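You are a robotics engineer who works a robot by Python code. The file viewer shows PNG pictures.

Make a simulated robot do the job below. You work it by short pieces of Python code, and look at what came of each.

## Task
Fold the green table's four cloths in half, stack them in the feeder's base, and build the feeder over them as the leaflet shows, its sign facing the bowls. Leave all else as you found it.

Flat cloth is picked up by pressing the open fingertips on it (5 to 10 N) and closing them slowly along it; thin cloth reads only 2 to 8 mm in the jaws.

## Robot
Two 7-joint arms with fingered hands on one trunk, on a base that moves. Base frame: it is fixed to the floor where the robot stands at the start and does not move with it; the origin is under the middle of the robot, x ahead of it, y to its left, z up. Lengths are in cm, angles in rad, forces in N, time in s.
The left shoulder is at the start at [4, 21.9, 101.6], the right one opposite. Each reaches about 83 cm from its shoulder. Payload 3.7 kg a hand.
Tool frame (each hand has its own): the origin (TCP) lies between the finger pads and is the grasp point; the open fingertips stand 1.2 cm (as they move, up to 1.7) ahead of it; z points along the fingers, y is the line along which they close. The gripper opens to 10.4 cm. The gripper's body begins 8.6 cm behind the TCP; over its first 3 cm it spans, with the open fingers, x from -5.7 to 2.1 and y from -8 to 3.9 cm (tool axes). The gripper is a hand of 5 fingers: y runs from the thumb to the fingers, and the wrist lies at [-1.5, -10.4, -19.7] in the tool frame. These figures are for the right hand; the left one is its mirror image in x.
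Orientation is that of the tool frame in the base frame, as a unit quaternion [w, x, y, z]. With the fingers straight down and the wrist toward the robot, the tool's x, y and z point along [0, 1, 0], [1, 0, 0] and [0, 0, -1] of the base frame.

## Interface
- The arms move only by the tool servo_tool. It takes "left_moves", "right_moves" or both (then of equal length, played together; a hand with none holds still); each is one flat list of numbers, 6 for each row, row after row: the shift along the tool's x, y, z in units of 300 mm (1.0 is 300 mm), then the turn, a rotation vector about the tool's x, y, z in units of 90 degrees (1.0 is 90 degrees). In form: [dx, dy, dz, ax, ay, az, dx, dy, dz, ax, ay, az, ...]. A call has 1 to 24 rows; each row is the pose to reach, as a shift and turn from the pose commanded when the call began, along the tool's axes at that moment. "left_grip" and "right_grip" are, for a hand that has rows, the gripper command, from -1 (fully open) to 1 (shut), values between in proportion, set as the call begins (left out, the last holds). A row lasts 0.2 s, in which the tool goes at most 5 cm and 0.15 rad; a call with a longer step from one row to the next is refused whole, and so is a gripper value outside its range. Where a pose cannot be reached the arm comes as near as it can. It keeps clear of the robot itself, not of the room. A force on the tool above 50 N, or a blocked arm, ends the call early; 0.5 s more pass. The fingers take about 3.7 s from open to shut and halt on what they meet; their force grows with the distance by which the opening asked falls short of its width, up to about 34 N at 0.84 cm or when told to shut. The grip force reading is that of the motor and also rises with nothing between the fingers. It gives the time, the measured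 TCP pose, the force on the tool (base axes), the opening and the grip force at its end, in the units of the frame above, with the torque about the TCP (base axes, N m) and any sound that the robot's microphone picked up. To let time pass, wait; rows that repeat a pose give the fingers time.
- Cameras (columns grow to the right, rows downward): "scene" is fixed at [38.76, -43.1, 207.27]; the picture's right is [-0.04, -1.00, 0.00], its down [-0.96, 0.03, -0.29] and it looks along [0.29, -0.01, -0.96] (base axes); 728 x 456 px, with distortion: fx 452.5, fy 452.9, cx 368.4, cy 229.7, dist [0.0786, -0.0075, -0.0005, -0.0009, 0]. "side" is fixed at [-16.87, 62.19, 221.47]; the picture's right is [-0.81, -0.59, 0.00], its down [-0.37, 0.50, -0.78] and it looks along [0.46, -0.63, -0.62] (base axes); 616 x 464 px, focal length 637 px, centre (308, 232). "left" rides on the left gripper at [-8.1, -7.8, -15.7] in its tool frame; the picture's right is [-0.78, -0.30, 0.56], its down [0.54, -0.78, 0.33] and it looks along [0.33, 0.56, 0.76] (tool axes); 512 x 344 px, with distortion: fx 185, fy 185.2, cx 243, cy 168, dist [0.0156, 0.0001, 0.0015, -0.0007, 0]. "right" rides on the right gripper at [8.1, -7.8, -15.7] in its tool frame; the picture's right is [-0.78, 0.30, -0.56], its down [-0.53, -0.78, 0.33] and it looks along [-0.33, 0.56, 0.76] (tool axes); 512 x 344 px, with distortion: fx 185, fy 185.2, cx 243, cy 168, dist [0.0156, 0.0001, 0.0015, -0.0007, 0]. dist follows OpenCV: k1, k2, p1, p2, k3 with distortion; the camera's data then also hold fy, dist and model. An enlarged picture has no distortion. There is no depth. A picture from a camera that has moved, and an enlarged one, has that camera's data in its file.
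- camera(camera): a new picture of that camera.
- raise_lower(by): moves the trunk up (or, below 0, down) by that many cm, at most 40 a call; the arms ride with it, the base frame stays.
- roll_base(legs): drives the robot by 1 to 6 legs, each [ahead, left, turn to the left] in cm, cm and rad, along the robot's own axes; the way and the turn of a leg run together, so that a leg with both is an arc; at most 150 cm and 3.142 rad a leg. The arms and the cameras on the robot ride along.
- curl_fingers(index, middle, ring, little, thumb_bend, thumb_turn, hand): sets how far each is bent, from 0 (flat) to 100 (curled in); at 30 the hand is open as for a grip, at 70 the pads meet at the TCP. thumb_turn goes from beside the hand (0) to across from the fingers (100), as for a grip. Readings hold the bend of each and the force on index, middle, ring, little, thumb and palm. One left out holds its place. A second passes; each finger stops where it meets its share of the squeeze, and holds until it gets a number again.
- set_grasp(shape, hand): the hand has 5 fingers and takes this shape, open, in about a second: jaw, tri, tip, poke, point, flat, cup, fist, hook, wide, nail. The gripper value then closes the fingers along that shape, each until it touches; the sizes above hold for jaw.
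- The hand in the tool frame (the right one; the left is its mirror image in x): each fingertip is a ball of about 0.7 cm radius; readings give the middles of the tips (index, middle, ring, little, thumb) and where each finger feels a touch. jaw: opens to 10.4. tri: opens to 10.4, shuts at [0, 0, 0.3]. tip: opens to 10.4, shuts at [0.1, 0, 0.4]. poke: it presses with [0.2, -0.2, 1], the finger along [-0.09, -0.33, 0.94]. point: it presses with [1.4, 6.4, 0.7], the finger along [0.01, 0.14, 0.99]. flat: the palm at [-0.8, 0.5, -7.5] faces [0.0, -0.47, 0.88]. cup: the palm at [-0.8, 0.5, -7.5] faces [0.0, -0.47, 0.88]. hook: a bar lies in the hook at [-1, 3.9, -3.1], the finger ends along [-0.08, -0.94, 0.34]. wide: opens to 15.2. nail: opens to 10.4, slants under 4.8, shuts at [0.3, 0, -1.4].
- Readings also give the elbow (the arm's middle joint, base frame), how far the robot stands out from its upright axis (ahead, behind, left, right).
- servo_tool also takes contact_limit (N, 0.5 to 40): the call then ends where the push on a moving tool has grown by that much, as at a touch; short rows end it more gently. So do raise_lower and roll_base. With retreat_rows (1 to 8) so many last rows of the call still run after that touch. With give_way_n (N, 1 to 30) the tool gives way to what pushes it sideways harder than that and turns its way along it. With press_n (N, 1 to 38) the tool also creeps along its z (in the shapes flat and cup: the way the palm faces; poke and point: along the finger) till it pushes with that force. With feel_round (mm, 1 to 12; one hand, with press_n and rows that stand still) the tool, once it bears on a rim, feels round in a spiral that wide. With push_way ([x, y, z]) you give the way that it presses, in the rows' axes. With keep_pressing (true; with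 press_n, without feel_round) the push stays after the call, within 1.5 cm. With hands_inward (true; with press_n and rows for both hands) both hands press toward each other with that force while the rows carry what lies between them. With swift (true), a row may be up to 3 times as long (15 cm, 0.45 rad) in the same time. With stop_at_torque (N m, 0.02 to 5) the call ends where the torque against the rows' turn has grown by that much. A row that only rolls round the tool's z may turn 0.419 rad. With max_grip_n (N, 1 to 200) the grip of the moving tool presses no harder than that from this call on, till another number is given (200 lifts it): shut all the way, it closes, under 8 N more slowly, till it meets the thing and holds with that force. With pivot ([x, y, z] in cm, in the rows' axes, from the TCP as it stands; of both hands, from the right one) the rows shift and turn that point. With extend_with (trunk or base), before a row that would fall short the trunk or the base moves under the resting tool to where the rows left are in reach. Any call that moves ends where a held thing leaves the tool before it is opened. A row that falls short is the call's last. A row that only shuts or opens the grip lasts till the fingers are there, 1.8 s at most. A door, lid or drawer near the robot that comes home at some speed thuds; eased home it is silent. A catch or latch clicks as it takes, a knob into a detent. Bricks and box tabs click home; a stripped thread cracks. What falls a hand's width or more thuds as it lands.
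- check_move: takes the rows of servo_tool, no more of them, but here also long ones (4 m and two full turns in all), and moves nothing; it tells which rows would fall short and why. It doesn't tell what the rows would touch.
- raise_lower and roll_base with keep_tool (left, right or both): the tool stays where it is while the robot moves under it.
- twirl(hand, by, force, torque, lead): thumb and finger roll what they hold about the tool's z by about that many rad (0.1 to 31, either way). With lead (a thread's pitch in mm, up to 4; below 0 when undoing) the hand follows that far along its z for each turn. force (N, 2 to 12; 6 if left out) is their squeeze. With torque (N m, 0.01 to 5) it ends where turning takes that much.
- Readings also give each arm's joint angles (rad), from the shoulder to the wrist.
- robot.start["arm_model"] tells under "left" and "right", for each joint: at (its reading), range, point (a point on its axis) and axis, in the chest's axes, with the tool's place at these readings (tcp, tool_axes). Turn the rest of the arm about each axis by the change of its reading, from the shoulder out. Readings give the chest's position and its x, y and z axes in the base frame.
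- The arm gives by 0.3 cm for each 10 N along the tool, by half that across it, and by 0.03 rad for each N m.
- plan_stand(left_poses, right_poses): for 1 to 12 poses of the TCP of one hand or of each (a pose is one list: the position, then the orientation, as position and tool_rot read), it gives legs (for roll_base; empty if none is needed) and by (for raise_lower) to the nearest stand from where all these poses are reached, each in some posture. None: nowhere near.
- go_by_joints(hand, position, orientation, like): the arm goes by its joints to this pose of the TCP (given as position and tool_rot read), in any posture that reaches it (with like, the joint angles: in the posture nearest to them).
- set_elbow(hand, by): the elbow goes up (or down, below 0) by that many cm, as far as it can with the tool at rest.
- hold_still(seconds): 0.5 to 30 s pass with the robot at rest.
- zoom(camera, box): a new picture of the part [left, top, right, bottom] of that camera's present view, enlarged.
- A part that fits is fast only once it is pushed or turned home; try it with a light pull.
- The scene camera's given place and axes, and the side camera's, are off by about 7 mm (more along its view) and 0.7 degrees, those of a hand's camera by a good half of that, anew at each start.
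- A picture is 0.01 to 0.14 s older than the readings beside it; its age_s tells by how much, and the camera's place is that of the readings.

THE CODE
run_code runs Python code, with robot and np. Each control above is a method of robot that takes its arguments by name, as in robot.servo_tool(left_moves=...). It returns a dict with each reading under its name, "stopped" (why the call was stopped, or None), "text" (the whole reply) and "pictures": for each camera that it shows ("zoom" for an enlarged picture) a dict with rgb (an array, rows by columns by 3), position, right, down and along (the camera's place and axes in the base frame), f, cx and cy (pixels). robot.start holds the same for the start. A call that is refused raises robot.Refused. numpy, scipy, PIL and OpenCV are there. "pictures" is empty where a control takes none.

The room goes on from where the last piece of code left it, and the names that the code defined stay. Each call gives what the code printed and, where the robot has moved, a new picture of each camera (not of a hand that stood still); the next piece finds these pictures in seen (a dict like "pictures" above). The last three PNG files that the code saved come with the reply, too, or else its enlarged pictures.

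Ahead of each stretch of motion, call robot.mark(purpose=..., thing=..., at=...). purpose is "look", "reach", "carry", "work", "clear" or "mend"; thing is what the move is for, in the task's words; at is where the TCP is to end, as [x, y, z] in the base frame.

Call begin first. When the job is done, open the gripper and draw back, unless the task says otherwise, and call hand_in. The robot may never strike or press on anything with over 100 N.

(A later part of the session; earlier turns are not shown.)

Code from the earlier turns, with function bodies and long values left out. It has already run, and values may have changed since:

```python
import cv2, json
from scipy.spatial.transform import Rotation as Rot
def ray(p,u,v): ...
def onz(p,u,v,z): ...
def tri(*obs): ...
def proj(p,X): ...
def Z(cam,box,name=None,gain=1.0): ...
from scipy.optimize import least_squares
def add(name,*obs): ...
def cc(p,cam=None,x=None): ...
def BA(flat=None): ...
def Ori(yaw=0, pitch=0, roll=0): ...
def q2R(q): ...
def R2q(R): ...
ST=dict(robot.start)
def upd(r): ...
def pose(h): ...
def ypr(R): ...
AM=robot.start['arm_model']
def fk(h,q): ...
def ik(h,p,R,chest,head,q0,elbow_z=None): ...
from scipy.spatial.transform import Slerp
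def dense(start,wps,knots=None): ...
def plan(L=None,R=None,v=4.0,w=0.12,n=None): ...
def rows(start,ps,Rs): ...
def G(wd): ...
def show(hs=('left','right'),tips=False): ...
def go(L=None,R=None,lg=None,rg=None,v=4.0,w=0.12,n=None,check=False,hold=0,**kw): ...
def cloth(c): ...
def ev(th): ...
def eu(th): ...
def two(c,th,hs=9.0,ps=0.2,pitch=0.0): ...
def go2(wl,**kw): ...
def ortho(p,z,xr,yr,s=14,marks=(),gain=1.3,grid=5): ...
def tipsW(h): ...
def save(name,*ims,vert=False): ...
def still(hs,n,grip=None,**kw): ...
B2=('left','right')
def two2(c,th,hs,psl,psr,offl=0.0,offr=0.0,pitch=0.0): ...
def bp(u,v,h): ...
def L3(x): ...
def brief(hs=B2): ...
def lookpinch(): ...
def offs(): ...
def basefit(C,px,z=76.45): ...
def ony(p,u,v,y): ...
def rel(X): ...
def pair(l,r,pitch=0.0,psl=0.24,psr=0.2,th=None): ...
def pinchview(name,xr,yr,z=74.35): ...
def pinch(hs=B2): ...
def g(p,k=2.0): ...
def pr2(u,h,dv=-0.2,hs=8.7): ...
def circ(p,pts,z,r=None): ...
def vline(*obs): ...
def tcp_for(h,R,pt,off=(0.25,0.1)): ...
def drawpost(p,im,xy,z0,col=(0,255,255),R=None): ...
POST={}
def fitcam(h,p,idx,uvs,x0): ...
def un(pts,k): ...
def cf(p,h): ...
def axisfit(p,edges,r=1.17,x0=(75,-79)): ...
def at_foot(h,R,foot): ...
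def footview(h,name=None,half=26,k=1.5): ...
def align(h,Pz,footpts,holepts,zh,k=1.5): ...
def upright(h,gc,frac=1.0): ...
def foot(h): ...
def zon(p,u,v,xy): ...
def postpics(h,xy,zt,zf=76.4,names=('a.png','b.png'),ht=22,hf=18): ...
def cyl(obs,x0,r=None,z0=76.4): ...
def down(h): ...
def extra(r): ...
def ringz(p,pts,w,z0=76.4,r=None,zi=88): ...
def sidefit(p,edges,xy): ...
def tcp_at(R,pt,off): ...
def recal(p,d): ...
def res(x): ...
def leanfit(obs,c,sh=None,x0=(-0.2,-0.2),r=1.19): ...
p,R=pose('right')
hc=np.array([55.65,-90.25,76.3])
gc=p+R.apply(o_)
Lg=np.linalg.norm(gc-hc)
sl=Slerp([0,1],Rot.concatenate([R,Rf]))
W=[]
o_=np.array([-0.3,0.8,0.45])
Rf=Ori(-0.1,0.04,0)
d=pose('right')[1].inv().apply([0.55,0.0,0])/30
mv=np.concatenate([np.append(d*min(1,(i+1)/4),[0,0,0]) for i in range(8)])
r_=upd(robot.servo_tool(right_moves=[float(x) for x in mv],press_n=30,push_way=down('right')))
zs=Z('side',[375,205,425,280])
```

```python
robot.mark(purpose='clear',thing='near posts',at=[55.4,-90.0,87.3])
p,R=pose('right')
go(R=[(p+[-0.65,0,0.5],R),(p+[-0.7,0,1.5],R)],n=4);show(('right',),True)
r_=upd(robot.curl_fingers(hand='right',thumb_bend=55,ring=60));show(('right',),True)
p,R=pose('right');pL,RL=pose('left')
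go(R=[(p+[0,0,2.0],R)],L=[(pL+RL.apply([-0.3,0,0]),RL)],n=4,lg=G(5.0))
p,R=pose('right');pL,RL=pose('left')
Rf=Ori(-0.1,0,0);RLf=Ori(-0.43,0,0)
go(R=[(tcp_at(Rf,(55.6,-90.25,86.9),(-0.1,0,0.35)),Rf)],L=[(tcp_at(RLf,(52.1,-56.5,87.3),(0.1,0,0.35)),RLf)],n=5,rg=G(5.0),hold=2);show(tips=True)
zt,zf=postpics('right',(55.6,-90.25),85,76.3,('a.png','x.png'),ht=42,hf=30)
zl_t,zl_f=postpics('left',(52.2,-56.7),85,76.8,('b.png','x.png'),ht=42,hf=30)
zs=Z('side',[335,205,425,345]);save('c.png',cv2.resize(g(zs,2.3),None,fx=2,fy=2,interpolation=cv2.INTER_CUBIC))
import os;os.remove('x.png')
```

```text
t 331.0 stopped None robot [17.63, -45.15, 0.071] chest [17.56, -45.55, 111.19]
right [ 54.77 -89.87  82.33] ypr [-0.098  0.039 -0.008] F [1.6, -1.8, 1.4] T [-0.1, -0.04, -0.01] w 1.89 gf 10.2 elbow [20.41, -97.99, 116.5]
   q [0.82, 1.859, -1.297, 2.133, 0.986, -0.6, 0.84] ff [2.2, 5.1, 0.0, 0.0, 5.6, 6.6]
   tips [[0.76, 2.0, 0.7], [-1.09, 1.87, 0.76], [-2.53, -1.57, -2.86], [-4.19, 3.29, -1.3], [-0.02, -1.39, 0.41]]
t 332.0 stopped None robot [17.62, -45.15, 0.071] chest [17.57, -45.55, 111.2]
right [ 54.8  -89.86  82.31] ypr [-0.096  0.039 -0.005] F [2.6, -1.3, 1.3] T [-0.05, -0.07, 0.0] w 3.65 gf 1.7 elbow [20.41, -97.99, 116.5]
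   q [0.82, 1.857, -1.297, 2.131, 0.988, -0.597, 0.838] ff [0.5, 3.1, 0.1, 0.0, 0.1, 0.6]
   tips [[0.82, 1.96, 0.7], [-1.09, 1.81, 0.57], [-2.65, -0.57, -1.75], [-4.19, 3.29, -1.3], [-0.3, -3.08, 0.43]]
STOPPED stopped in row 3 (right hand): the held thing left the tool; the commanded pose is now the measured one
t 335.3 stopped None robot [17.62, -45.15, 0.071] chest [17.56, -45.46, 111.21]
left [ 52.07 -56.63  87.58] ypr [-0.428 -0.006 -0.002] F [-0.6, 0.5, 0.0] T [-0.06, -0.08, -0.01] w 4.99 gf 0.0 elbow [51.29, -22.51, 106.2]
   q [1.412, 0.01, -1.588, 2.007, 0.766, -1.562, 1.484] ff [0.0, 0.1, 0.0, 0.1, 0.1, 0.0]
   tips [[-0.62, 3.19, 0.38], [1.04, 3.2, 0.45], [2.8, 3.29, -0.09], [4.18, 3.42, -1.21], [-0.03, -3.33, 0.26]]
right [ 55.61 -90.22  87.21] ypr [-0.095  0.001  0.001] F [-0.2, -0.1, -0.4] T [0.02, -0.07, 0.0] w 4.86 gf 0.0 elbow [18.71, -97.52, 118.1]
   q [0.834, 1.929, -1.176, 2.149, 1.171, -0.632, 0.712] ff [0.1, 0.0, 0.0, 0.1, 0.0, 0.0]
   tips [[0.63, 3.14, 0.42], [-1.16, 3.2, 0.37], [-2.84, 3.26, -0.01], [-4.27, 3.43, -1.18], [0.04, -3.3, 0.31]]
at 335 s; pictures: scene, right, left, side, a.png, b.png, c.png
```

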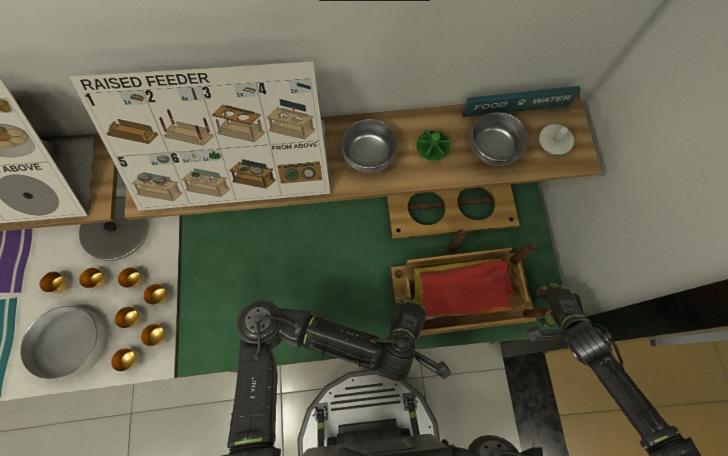

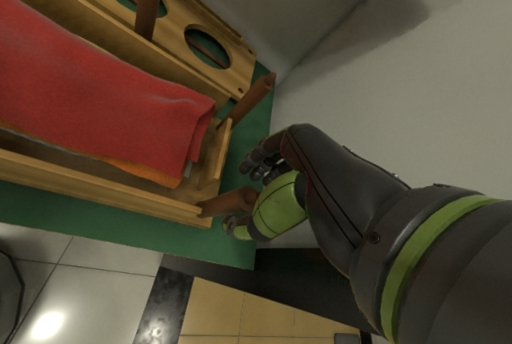

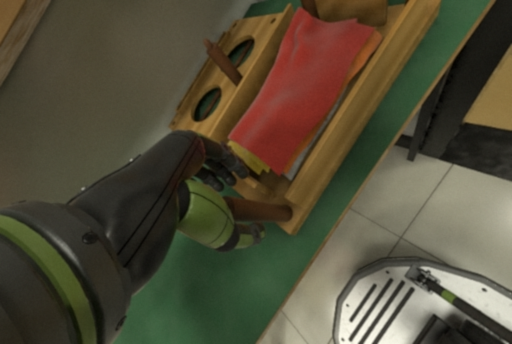

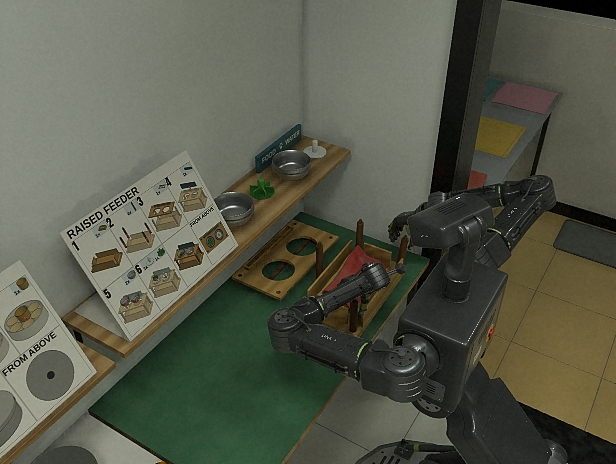

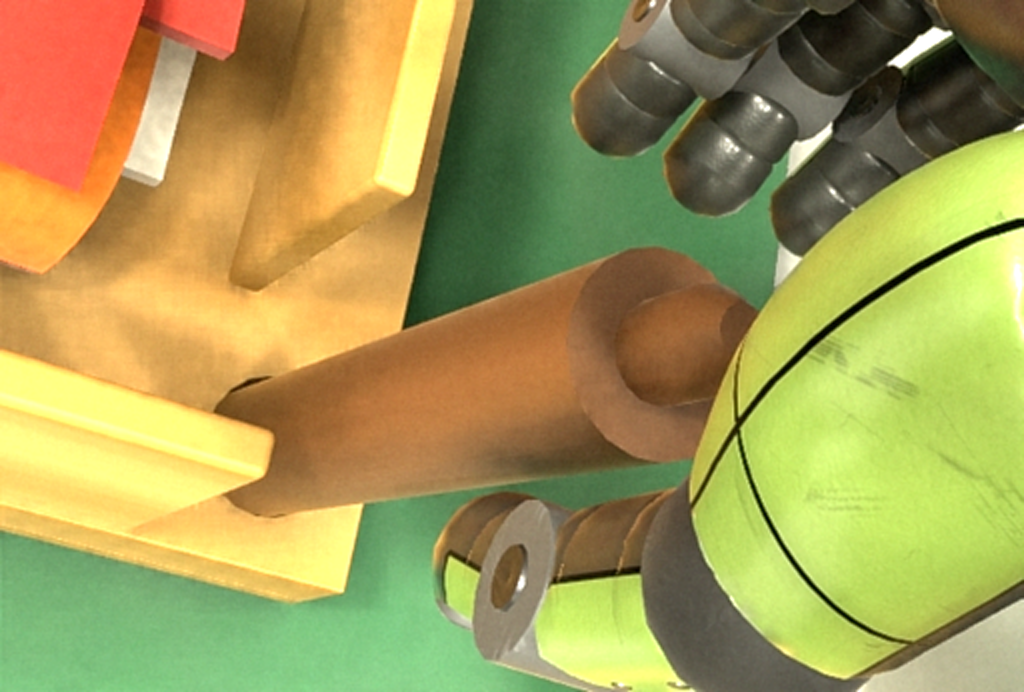

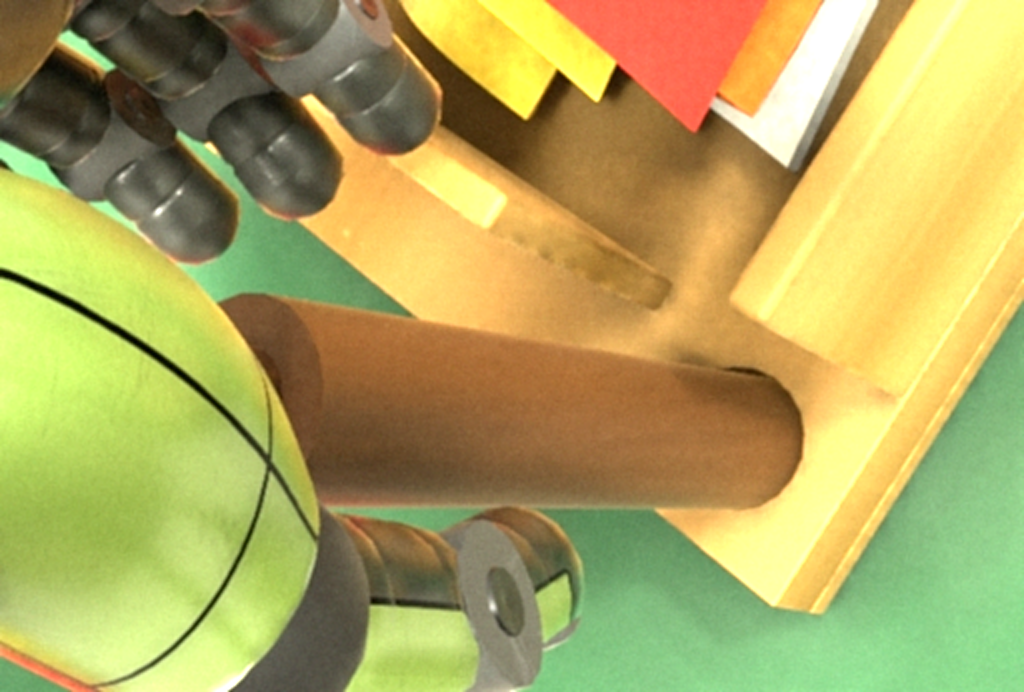

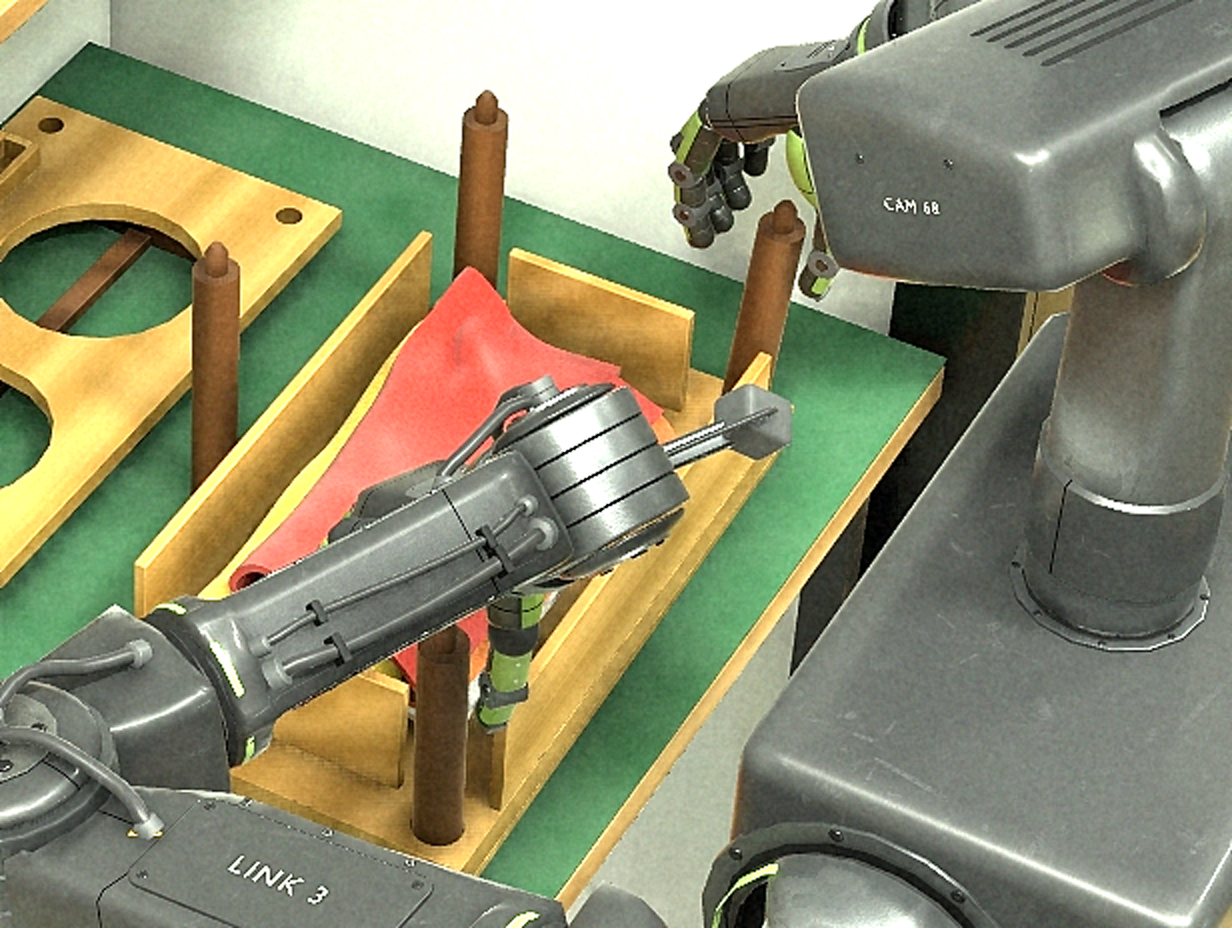

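```python
eR=un([(272,377),(402,331),(520,288),(620,252),(290,515),(364,504),(500,485),(640,464)],2)
rim=un([(270,376),(248,380),(230,392),(214,412),(224,495),(243,510),(268,517),(287,516)],2);c_=circ(zt,rim,76.3,1.26);print(c_)
cR,axR=leanfit([(zt,eR)],np.append(c_[0][:2],76.3),(zt,un([(650,247),(620,254),(585,285),(567,335),(577,390),(605,435),(645,460),(690,460),(700,265)],2)),(-0.05,0))
eL=un([(270,295),(412,318),(560,342),(730,368),(325,504),(500,507),(660,509),(745,508)],2)
rim=un([(728,367),(755,369),(780,383),(798,408),(804,435),(798,468),(782,494),(760,507)],2);c_=circ(zl_t,rim,76.85,1.26);print(c_)
cL,axL=leanfit([(zl_t,eL)],np.append(c_[0][:2],76.85),(zl_t,un([(220,303),(245,293),(275,297),(300,318),(318,355),(324,400),(315,445)],2)),(-0.05,0.05))
for h,c,a_ in (('right',cR,axR),('left',cL,axL)):
    p,R=pose(h);print(h,R.inv().apply(c+a_*10.6-p))
```

```text
(array([ 55.629, -90.26 ,   1.2  ]), np.float64(0.01869985383104278))
lean [-0.094  0.025] off [-0.037 -0.004] shoulder t 13.24 res 0.033
(array([ 52.172, -56.641,   1.2  ]), np.float64(0.023117155128151712))
lean [-0.027  0.117] off [-0.019  0.007] shoulder t 13.05 res 0.03
right [ 0.126 -1.022  0.361]
left [ 1.035 -0.696  0.2  ]
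at 335 s; pictures: none, as the robot has not moved
```

```python
robot.mark(purpose='work',thing='near posts (set upright)',at=[55.7,-90.15,87.2])
p,R=pose('right');pL,RL=pose('left')
go(R=[(p+R.apply([0.2,-0.9,0]),R)],L=[(pL+RL.apply([1.0,-0.6,0]),RL)],n=3,rg=G(3.8),lg=G(3.8))
still(B2,5,grip=1.0,max_grip_n=10);show(tips=True)
def gcen(h):
    T=np.array(ST[h+'_fingertips'])[[0,1,4]]
    s=least_squares(lambda w:np.linalg.norm(T[:,:2]-w[:2],axis=1)-w[2],[0,0,1.7]);return np.array([s.x[0],s.x[1],T[:,2].mean()]),s.x[2]
print(gcen('left'),gcen('right'))
```

```text
t 339.2 stopped None robot [17.62, -45.15, 0.071] chest [17.55, -45.46, 111.21]
left [ 51.89 -55.46  87.66] ypr [-0.428 -0.006 -0.002] F [-1.0, 0.5, 0.5] T [0.0, -0.06, 0.03] w 1.66 gf 6.8 elbow [51.19, -21.3, 106.1]
   q [1.41, 0.047, -1.587, 2.049, 0.766, -1.569, 1.485] ff [3.0, 2.7, 0.0, 0.0, 6.0, 0.0]
   tips [[-0.53, 1.56, 0.43], [1.09, 1.17, 0.4], [2.74, 0.82, 0.03], [4.31, 1.09, -1.19], [-0.09, -1.84, 0.26]]
right [ 54.76 -89.97  87.26] ypr [-0.095  0.001  0.001] F [0.1, -0.8, -0.1] T [0.0, -0.07, -0.01] w 1.63 gf 7.1 elbow [18.1, -97.29, 118.6]
   q [0.836, 1.957, -1.194, 2.178, 1.154, -0.618, 0.733] ff [3.4, 2.2, 0.0, 0.0, 5.2, 0.0]
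   tips [[0.63, 1.67, 0.4], [-1.16, 1.2, 0.36], [-2.84, 0.92, -0.02], [-4.16, 1.1, -1.17], [-0.05, -1.79, 0.34]]
(array([-0.075, -0.11 ,  0.363]), np.float64(1.730477708396194)) (array([ 0.119, -0.026,  0.367]), np.float64(1.7717156199777566))
at 339 s; pictures: scene, right, left, side
```

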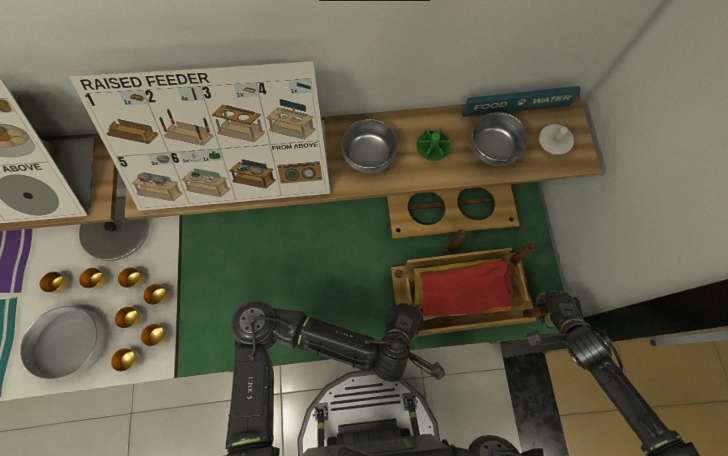

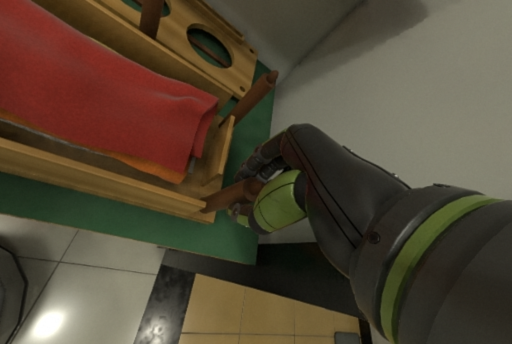

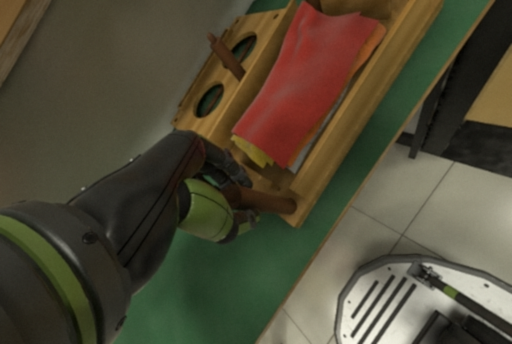

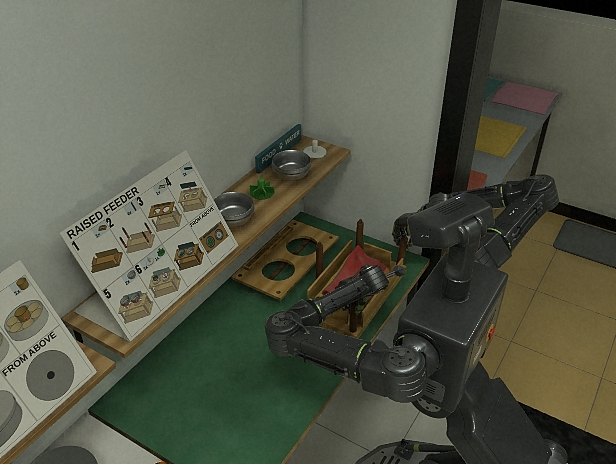

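```python
def to_upright(h,hc,frac=0.6,bias=(0,0)):
    p,R=pose(h);o_=gcen(h)[0];gc=p+R.apply(o_);d=gc-hc;L_=np.linalg.norm(d)
    dR=Rot.from_rotvec(frac*np.cross(d/L_,[0,0,1.]));R2=dR*R
    return (tcp_at(R2,np.array([hc[0]+bias[0],hc[1]+bias[1],hc[2]+L_-0.03]),o_),R2)
hl=np.array([52.18,-56.65,76.85]);hr=np.array([55.63,-90.26,76.3])
go(L=[to_upright('left',hl)],R=[to_upright('right',hr,bias=(0.05,0.05))],n=5,hold=2);show(tips=True)
for h,hc in (('left',hl),('right',hr)):
    p,R=pose(h);print(h,p+R.apply(gcen(h)[0])-hc)
zt=postpics('right',(55.6,-90.25),85,76.3,('a.png','x.png'),ht=42,hf=30)[0]
zl_t=postpics('left',(52.2,-56.7),85,76.8,('b.png','x.png'),ht=42,hf=30)[0];os.remove('x.png')
zs=Z('side',[335,205,425,345]);save('c.png',cv2.resize(g(zs,2.3),None,fx=2,fy=2,interpolation=cv2.INTER_CUBIC))
```

```text
t 340.7 stopped None robot [17.62, -45.15, 0.071] chest [17.55, -45.45, 111.21]
left [ 52.3  -56.64  87.71] ypr [-0.423  0.05   0.051] F [-0.7, 0.7, -0.3] T [0.0, -0.08, 0.02] w 1.63 gf 7.1 elbow [51.4, -23.71, 106.79]
   q [1.429, -0.03, -1.574, 1.944, 0.84, -1.6, 1.431] ff [2.9, 3.0, 0.0, 0.0, 5.8, 0.0]
   tips [[-0.53, 1.56, 0.43], [1.09, 1.17, 0.4], [2.74, 0.82, 0.03], [4.31, 1.09, -1.19], [0.09, -1.79, 0.35]]
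right [ 55.71 -90.37  87.28] ypr [-0.096  0.05   0.013] F [-0.6, 0.4, 0.2] T [-0.01, -0.02, -0.01] w 1.6 gf 7.0 elbow [19.39, -97.6, 117.92]
   q [0.815, 1.908, -1.131, 2.108, 1.276, -0.681, 0.632] ff [3.4, 1.8, 0.1, 0.1, 5.3, 0.0]
   tips [[0.63, 1.67, 0.4], [-1.16, 1.2, 0.36], [-2.84, 0.92, -0.02], [-4.16, 1.1, -1.17], [0.09, -1.82, 0.22]]
left [ 0.002  0.009 10.468]
right [ 0.038  0.021 10.657]
at 341 s; pictures: scene, right, left, side, a.png, b.png, c.png
```

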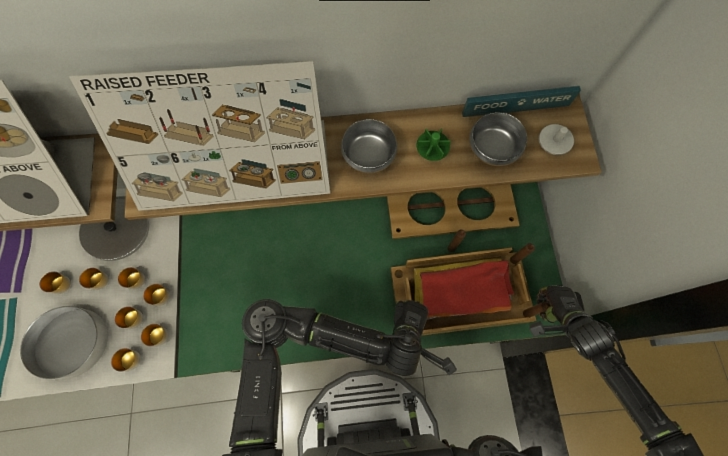

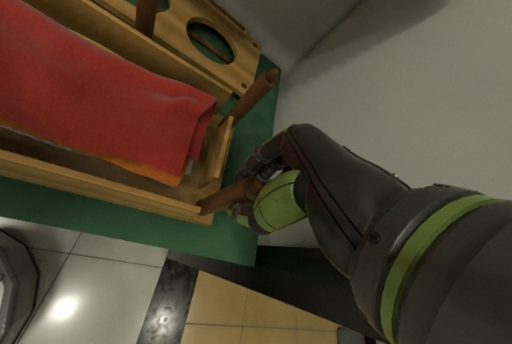

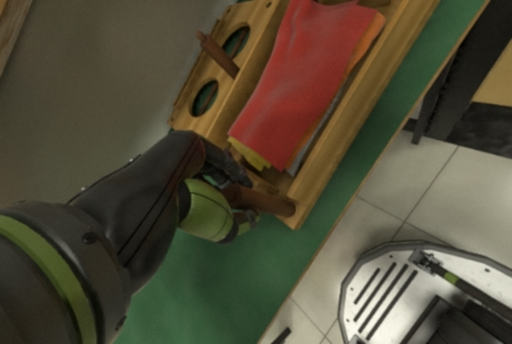

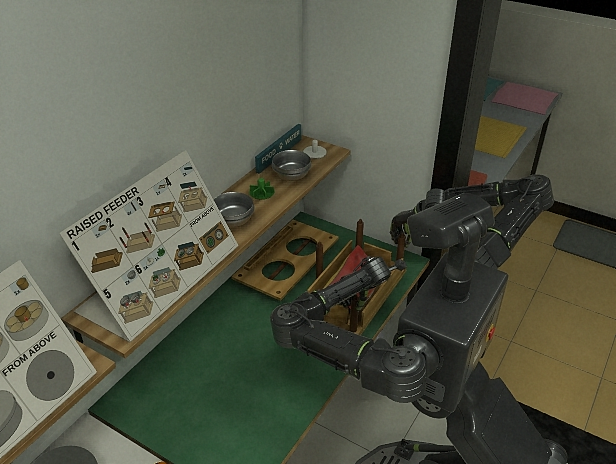

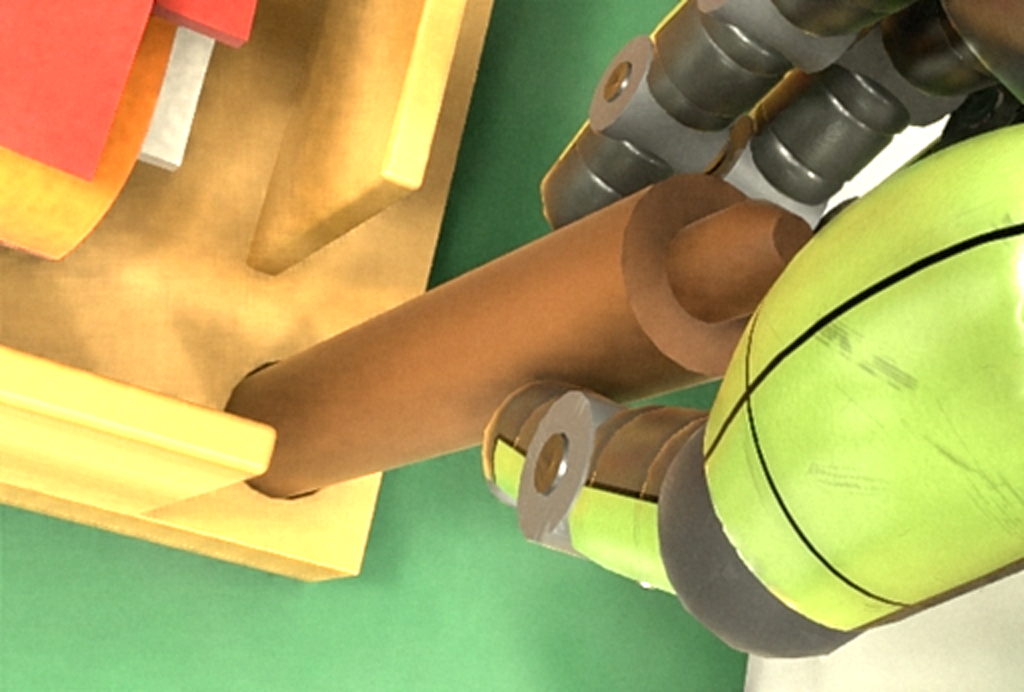

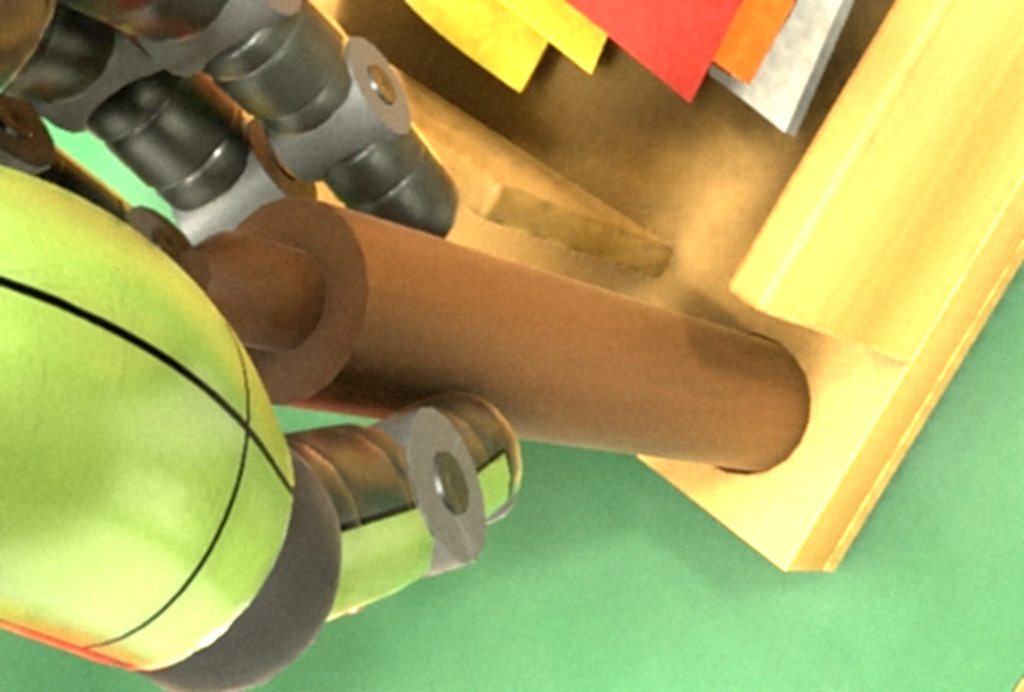

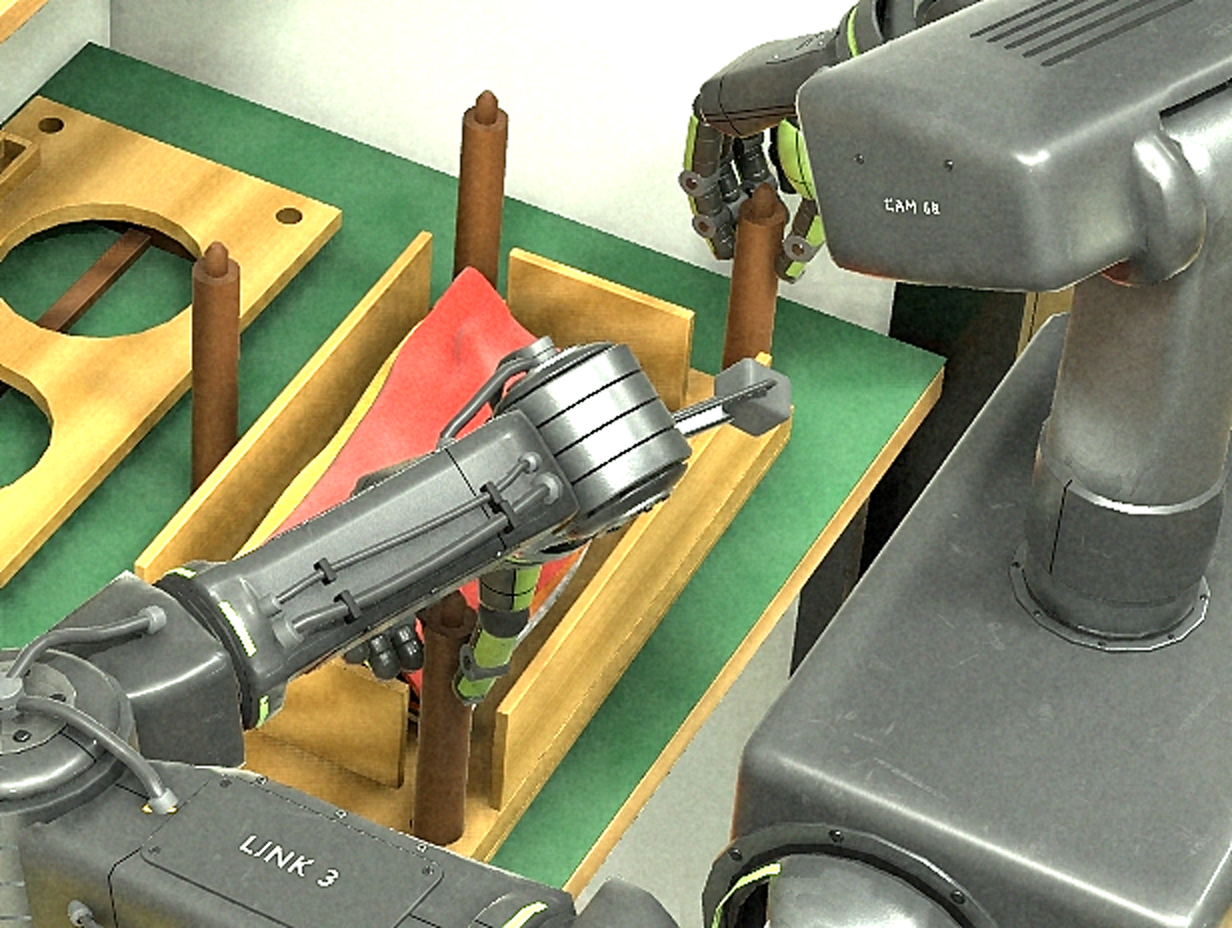

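```python
eR=un([(280,362),(428,291),(550,233),(660,182),(320,490),(383,472),(480,443),(620,403),(715,381)],2)
rim=un([(278,362),(255,369),(237,388),(225,410),(248,484),(268,496),(292,499),(316,492)],2);c_=circ(zt,rim,76.3,1.26);print(c_)
cR,axR=leanfit([(zt,eR)],np.append(c_[0][:2],76.3),(zt,un([(690,173),(660,183),(635,210),(622,255),(630,305),(655,345),(690,370),(720,377)],2)),(0,0))
eL=un([(320,201),(445,238),(600,286),(745,331),(290,406),(380,419),(525,440),(640,456),(715,466)],2)
rim=un([(745,331),(775,342),(797,364),(808,395),(807,425),(795,452),(772,469),(745,474),(718,468)],2);c_=circ(zl_t,rim,76.85,1.26);print(c_)
cL,axL=leanfit([(zl_t,eL)],np.append(c_[0][:2],76.85),(zl_t,un([(238,228),(265,205),(300,197),(335,209),(358,240),(368,290),(358,345),(330,385),(290,405)],2)),(0,0))
ch=np.array(ST['chest position']);q=np.array(ST['right_joint angles'])
for yw in (0.3,0.5,0.7):
    print('yaw',yw);q=np.array(ST['right_joint angles'])
    for X in ((68,-80,96),(75.65,-71.1,94),(75.65,-71.1,86.7),(75.65,-71.1,97),(68.05,-55.0,97),(68.05,-55.0,88),(68.05,-55.0,82)):
        q,e,pts=ik('right',X,Ori(yw,0,0),ch,0.071,q);print('  ',X,q.round(2),round(e,2),pts[3].round(0))
print(AM['right']['range'])
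```

```text
(array([ 55.629, -90.266,   1.2  ]), np.float64(0.017371121389707644))
lean [ 0.007 -0.008] off [-0.003  0.001] shoulder t 13.26 res 0.035
(array([ 52.202, -56.651,   1.2  ]), np.float64(0.030480462229789618))
lean [0.003 0.006] off [ 0.005 -0.035] shoulder t 13.08 res 0.024
yaw 0.3
   (68, -80, 96) [ 1.17  1.38 -0.98  1.86  1.41 -1.16  0.24] 0.0 [ 33. -97. 109.]
   (75.65, -71.1, 94) [ 1.26  1.02 -1.06  1.67  1.2  -1.22  0.38] 0.0 [ 42. -92. 107.]
   (75.65, -71.1, 86.7) [ 1.12  1.02 -1.11  1.66  1.11 -1.05  0.4 ] 0.0 [ 42. -92. 104.]
   (75.65, -71.1, 97) [ 1.32  1.01 -1.04  1.66  1.23 -1.29  0.36] 0.0 [ 43. -91. 108.]
   (68.05, -55.0, 97) [ 1.35  0.75 -1.11  1.99  1.03 -1.52  0.9 ] 0.0 [ 49. -85. 107.]
   (68.05, -55.0, 88) [ 1.18  0.77 -1.21  2.    0.83 -1.36  0.93] 0.0 [ 47. -86. 103.]
   (68.05, -55.0, 82) [ 1.06  0.77 -1.26  1.96  0.7  -1.25  0.96] 0.0 [ 46. -86. 100.]
yaw 0.5
   (68, -80, 96) [ 1.16  1.37 -0.96  1.78  1.57 -1.15 -0.05] 0.0 [ 33. -97. 109.]
   (75.65, -71.1, 94) [ 1.25  1.02 -1.05  1.6   1.35 -1.18  0.09] 0.0 [ 42. -92. 107.]
   (75.65, -71.1, 86.7) [ 1.12  1.02 -1.09  1.59  1.29 -1.02  0.09] 0.0 [ 42. -92. 104.]
   (75.65, -71.1, 97) [ 1.32  1.01 -1.03  1.59  1.38 -1.25  0.09] 0.0 [ 43. -91. 108.]
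   (68.05, -55.0, 97) [ 1.34  0.79 -1.09  1.96  1.13 -1.41  0.66] 0.0 [ 48. -86. 107.]
   (68.05, -55.0, 88) [ 1.16  0.81 -1.18  1.97  0.95 -1.24  0.69] 0.0 [ 46. -87. 103.]
   (68.05, -55.0, 82) [ 1.05  0.8  -1.23  1.93  0.82 -1.13  0.7 ] 0.0 [ 45. -87. 100.]
yaw 0.7
   (68, -80, 96) [ 1.16  1.34 -0.93  1.69  1.71 -1.2  -0.33] 0.0 [ 34. -97. 109.]
   (75.65, -71.1, 94) [ 1.25  1.   -1.03  1.51  1.5  -1.2  -0.19] 0.0 [ 43. -91. 107.]
   (75.65, -71.1, 86.7) [ 1.12  1.   -1.06  1.5   1.46 -1.04 -0.23] 0.0 [ 42. -91. 104.]
   (75.65, -71.1, 97) [ 1.32  0.99 -1.01  1.5   1.52 -1.26 -0.18] 0.0 [ 43. -91. 108.]
   (68.05, -55.0, 97) [ 1.33  0.81 -1.07  1.91  1.26 -1.33  0.41] 0.0 [ 47. -87. 107.]
   (68.05, -55.0, 88) [ 1.15  0.83 -1.15  1.92  1.09 -1.16  0.41] 0.0 [ 46. -87. 103.]
   (68.05, -55.0, 82) [ 1.04  0.82 -1.2   1.88  0.98 -1.04  0.41] 0.0 [ 45. -87. 100.]
[[-1.15192, 2.96706], [-0.40143, 2.56563], [-2.56563, 2.56563], [0.03491, 2.51327], [-2.86234, 2.86234], [-2.00713, 2.00713], [-3.00197, 3.00197]]
at 341 s; pictures: none, as the robot has not moved
```

```python
robot.mark(purpose='reach',thing='last post',at=[75.7,-71.1,86.6])
still(B2,3,grip=G(5.0))
p,R=pose('right');pL,RL=pose('left');R4=Ori(0.17,0,0)
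Lw=[(pL+[0,0,6.5],RL),(pL+[0.5,4,8.5],RL),(np.array([57,-36,98.]),Ori(-0.3,0,0))]
Rw=[(p+[0,0,6.5],R),(p+[3,3.5,8.5],R),(np.array([75.5,-71.2,93.0]),R4)]
go(L=Lw,R=Rw,v=3.8,hold=1);show()
pr=cf(robot.camera(camera='right')['pictures']['right'],'right')
u,v=proj(pr,[75.6,-71.2,83])[0];zr=Z('right',[u-54,v-36,u+54,v+36]);save('a.png',cv2.resize(g(zr,2.3),None,fx=2,fy=2,interpolation=cv2.INTER_CUBIC))
u,v=proj(pr,[68.05,-55,76.3])[0];print(u,v);zh=Z('right',[u-22,v-15,u+22,v+15]);save('b.png',g(zh,2.3))
```

```text
t 345.6 stopped None robot [17.62, -45.15, 0.071] chest [17.68, -45.25, 111.19]
left [ 57.1  -35.99  97.92] ypr [-0.304  0.     0.   ] F [-0.7, -0.1, 0.3] T [0.03, -0.07, 0.04] w 4.94 gf 0.1 elbow [44.5, -2.89, 111.19]
   q [1.548, 0.675, -1.292, 2.271, 1.124, -1.546, 1.176] ff [0.0, 0.0, 0.0, 0.1, 0.0, 0.0]
right [ 75.55 -71.18  92.99] ypr [0.166 0.005 0.003] F [-0.2, -0.2, -0.1] T [0.02, -0.04, 0.0] w 4.99 gf 0.1 elbow [42.79, -90.0, 102.58]
   q [1.054, 0.932, -0.785, 1.709, 1.002, -1.381, 0.482] ff [0.0, 0.1, 0.0, 0.1, 0.1, 0.0]
53.56077751041889 189.6948624390819
at 346 s; pictures: scene, right, left, side, a.png, b.png
```

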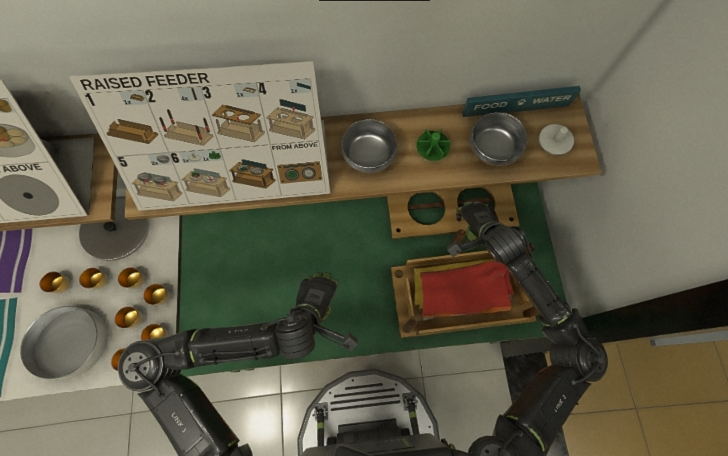

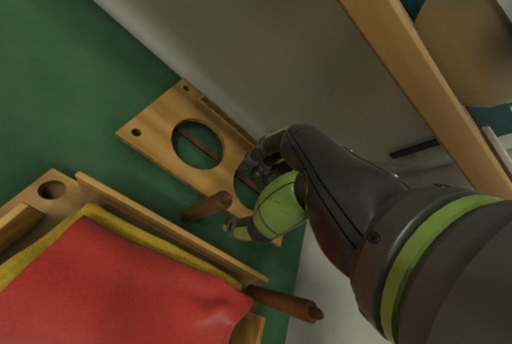

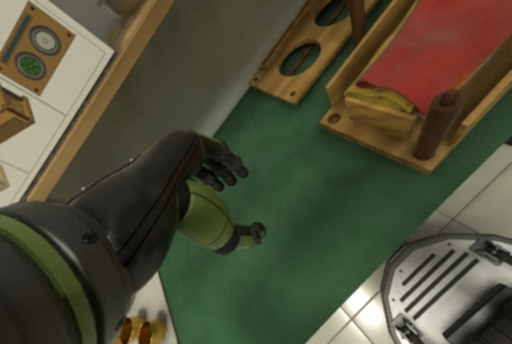

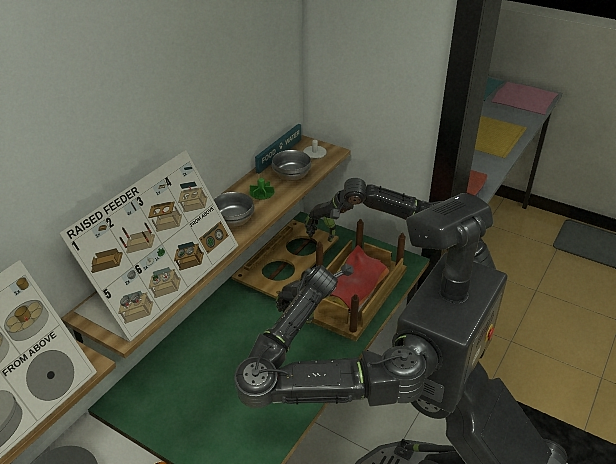

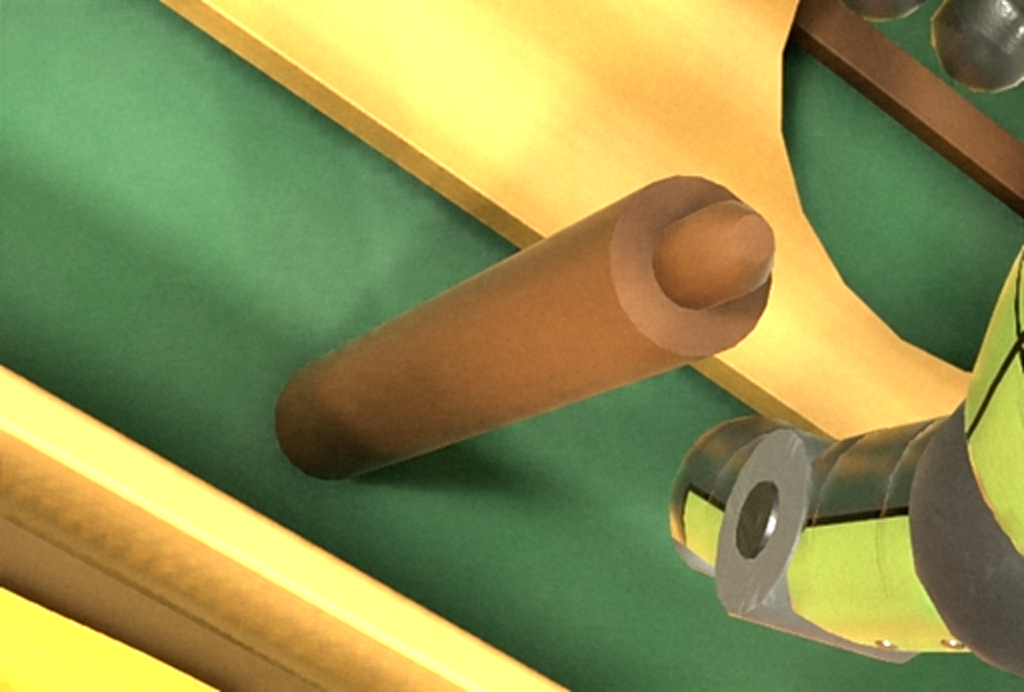

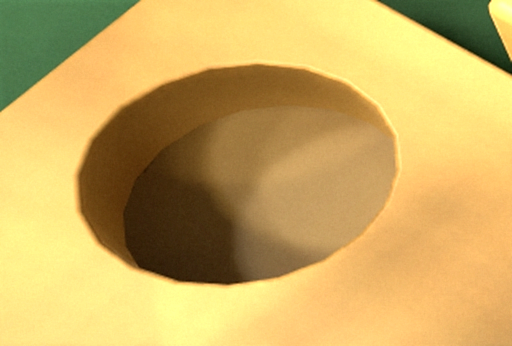

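```python
zrc=cf(zr,'right');zhc=cf(zh,'right')
sh=un([(683,176),(650,183),(622,208),(610,255),(622,305),(655,342),(695,358),(735,347),(762,315),(771,280),(720,186)],2)
ft=un([(305,367),(283,392),(275,420),(282,450),(302,472),(330,480)],2)
for z in (88.6,88.9):print(z,circ(zrc,sh,z))
print('foot',circ(zrc,ft,73.95,1.19),'sh',circ(zrc,sh,88.8,1.19))
rim=[(258,64),(320,73),(370,97),(398,135),(398,175),(375,218),(335,252),(280,277),(225,284),(170,279),(125,260),(92,232),(78,185),(95,140),(135,102),(190,76)]
print('hole',circ(zhc,rim,76.3))
p4=(circ(zrc,ft,73.95,1.19)[0][:2]+2*circ(zrc,sh,88.8,1.19)[0][:2])/3;h4=np.append(circ(zhc,rim,76.3)[0][:2],76.3);print(p4,h4)
g4=tcp_at(R4,(*p4,86.3),(-0.1,-0.1,0.35))
if np.linalg.norm(p4-[75.6,-71.2])<0.8:
    go(R=[(g4+[0,0,3.5],R4),(g4,R4)],n=5,rg=G(4.2),hold=1)
    still(('right',),5,grip=1.0,max_grip_n=8);show(('right',),True);print(gcen('right'))
```

```text
88.6 (array([ 75.839, -71.261,   1.193]), np.float64(0.023756890852375312))
88.9 (array([ 75.69 , -71.168,   1.176]), np.float64(0.02340609484957179))
foot (array([ 75.784, -71.263,   1.2  ]), np.float64(0.02265360110741499)) sh (array([ 75.742, -71.2  ,   1.2  ]), np.float64(0.025857077480369473))
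hole (array([ 68.   , -54.941,   1.264]), np.float64(0.02799150663644112))
[ 75.756 -71.221] [ 68.    -54.941  76.3  ]
t 349.4 stopped None robot [17.62, -45.15, 0.071] chest [17.68, -45.24, 111.18]
right [ 75.9  -71.12  86.69] ypr [ 0.166 -0.005  0.004] F [-0.2, -0.2, 0.5] T [0.04, -0.03, 0.01] w 1.38 gf 6.1 elbow [41.61, -90.19, 100.61]
   q [0.941, 0.937, -0.838, 1.689, 0.93, -1.222, 0.503] ff [4.9, 1.9, 0.0, 0.1, 6.5, 0.0]
   tips [[0.62, 1.41, 0.54], [-1.1, 1.29, 0.46], [-2.85, 0.68, 0.04], [-4.33, 0.77, -1.12], [-0.06, -1.86, 0.3]]
(array([-0.136, -0.138,  0.433]), np.float64(1.7232232022738512))
at 349 s; pictures: scene, right, side
```

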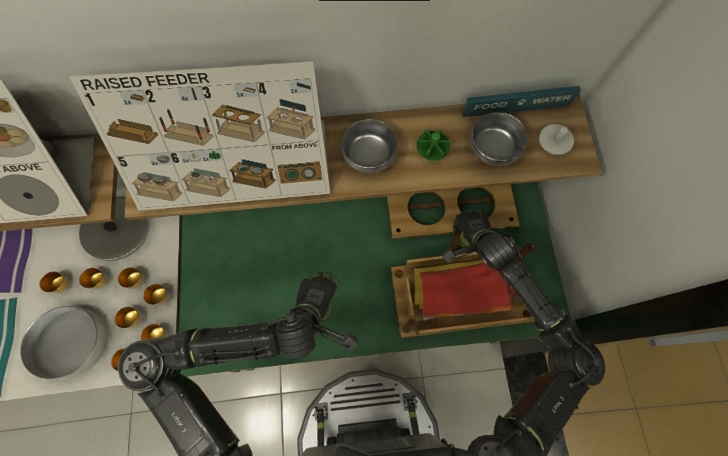

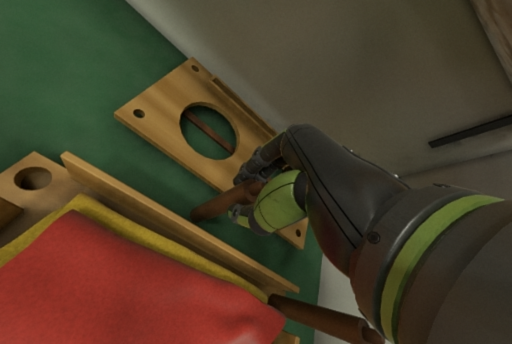

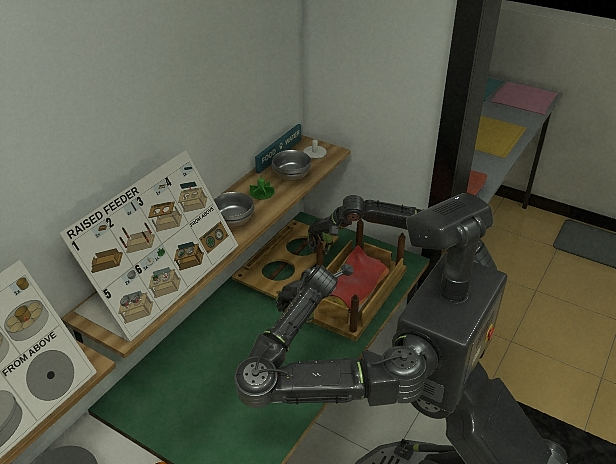

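```python
robot.mark(purpose='carry',thing='last post',at=[68.1,-54.8,89.5])
p,R=pose('right');POST['right']=R.inv().apply(np.array([75.77,-71.24,73.95])-p)
Rw=[at_foot('right',R4,x) for x in ((75.7,-70.3,76.0),(75.2,-64,77.8),(74.2,-56.8,78.0),(71.5,-53.9,77.8),(68.0,-54.94,76.85))]
go(R=Rw,v=3.2,hold=2,max_grip_n=12);show(('right',),True);print(gcen('right'))
PR=footview('right','a.png',half=16,k=2)
```

```text
t 352.4 stopped None robot [17.62, -45.15, 0.071] chest [17.68, -45.17, 111.21]
right [ 68.06 -54.76  89.57] ypr [ 0.174 -0.002 -0.006] F [-0.2, 0.0, -0.5] T [0.0, -0.05, -0.02] w 1.25 gf 9.0 elbow [47.2, -83.1, 98.7]
   q [1.026, 0.656, -0.962, 2.019, 0.712, -1.613, 0.939] ff [7.0, 2.2, 0.1, 0.0, 8.8, 0.0]
   tips [[0.61, 1.37, 0.4], [-1.06, 1.18, 0.45], [-2.77, 0.68, -0.05], [-4.33, 0.77, -1.12], [0.03, -1.92, 0.35]]
(array([-0.056, -0.209,  0.4  ]), np.float64(1.7134901464424808))
at 352 s; pictures: scene, right, side, a.png
```

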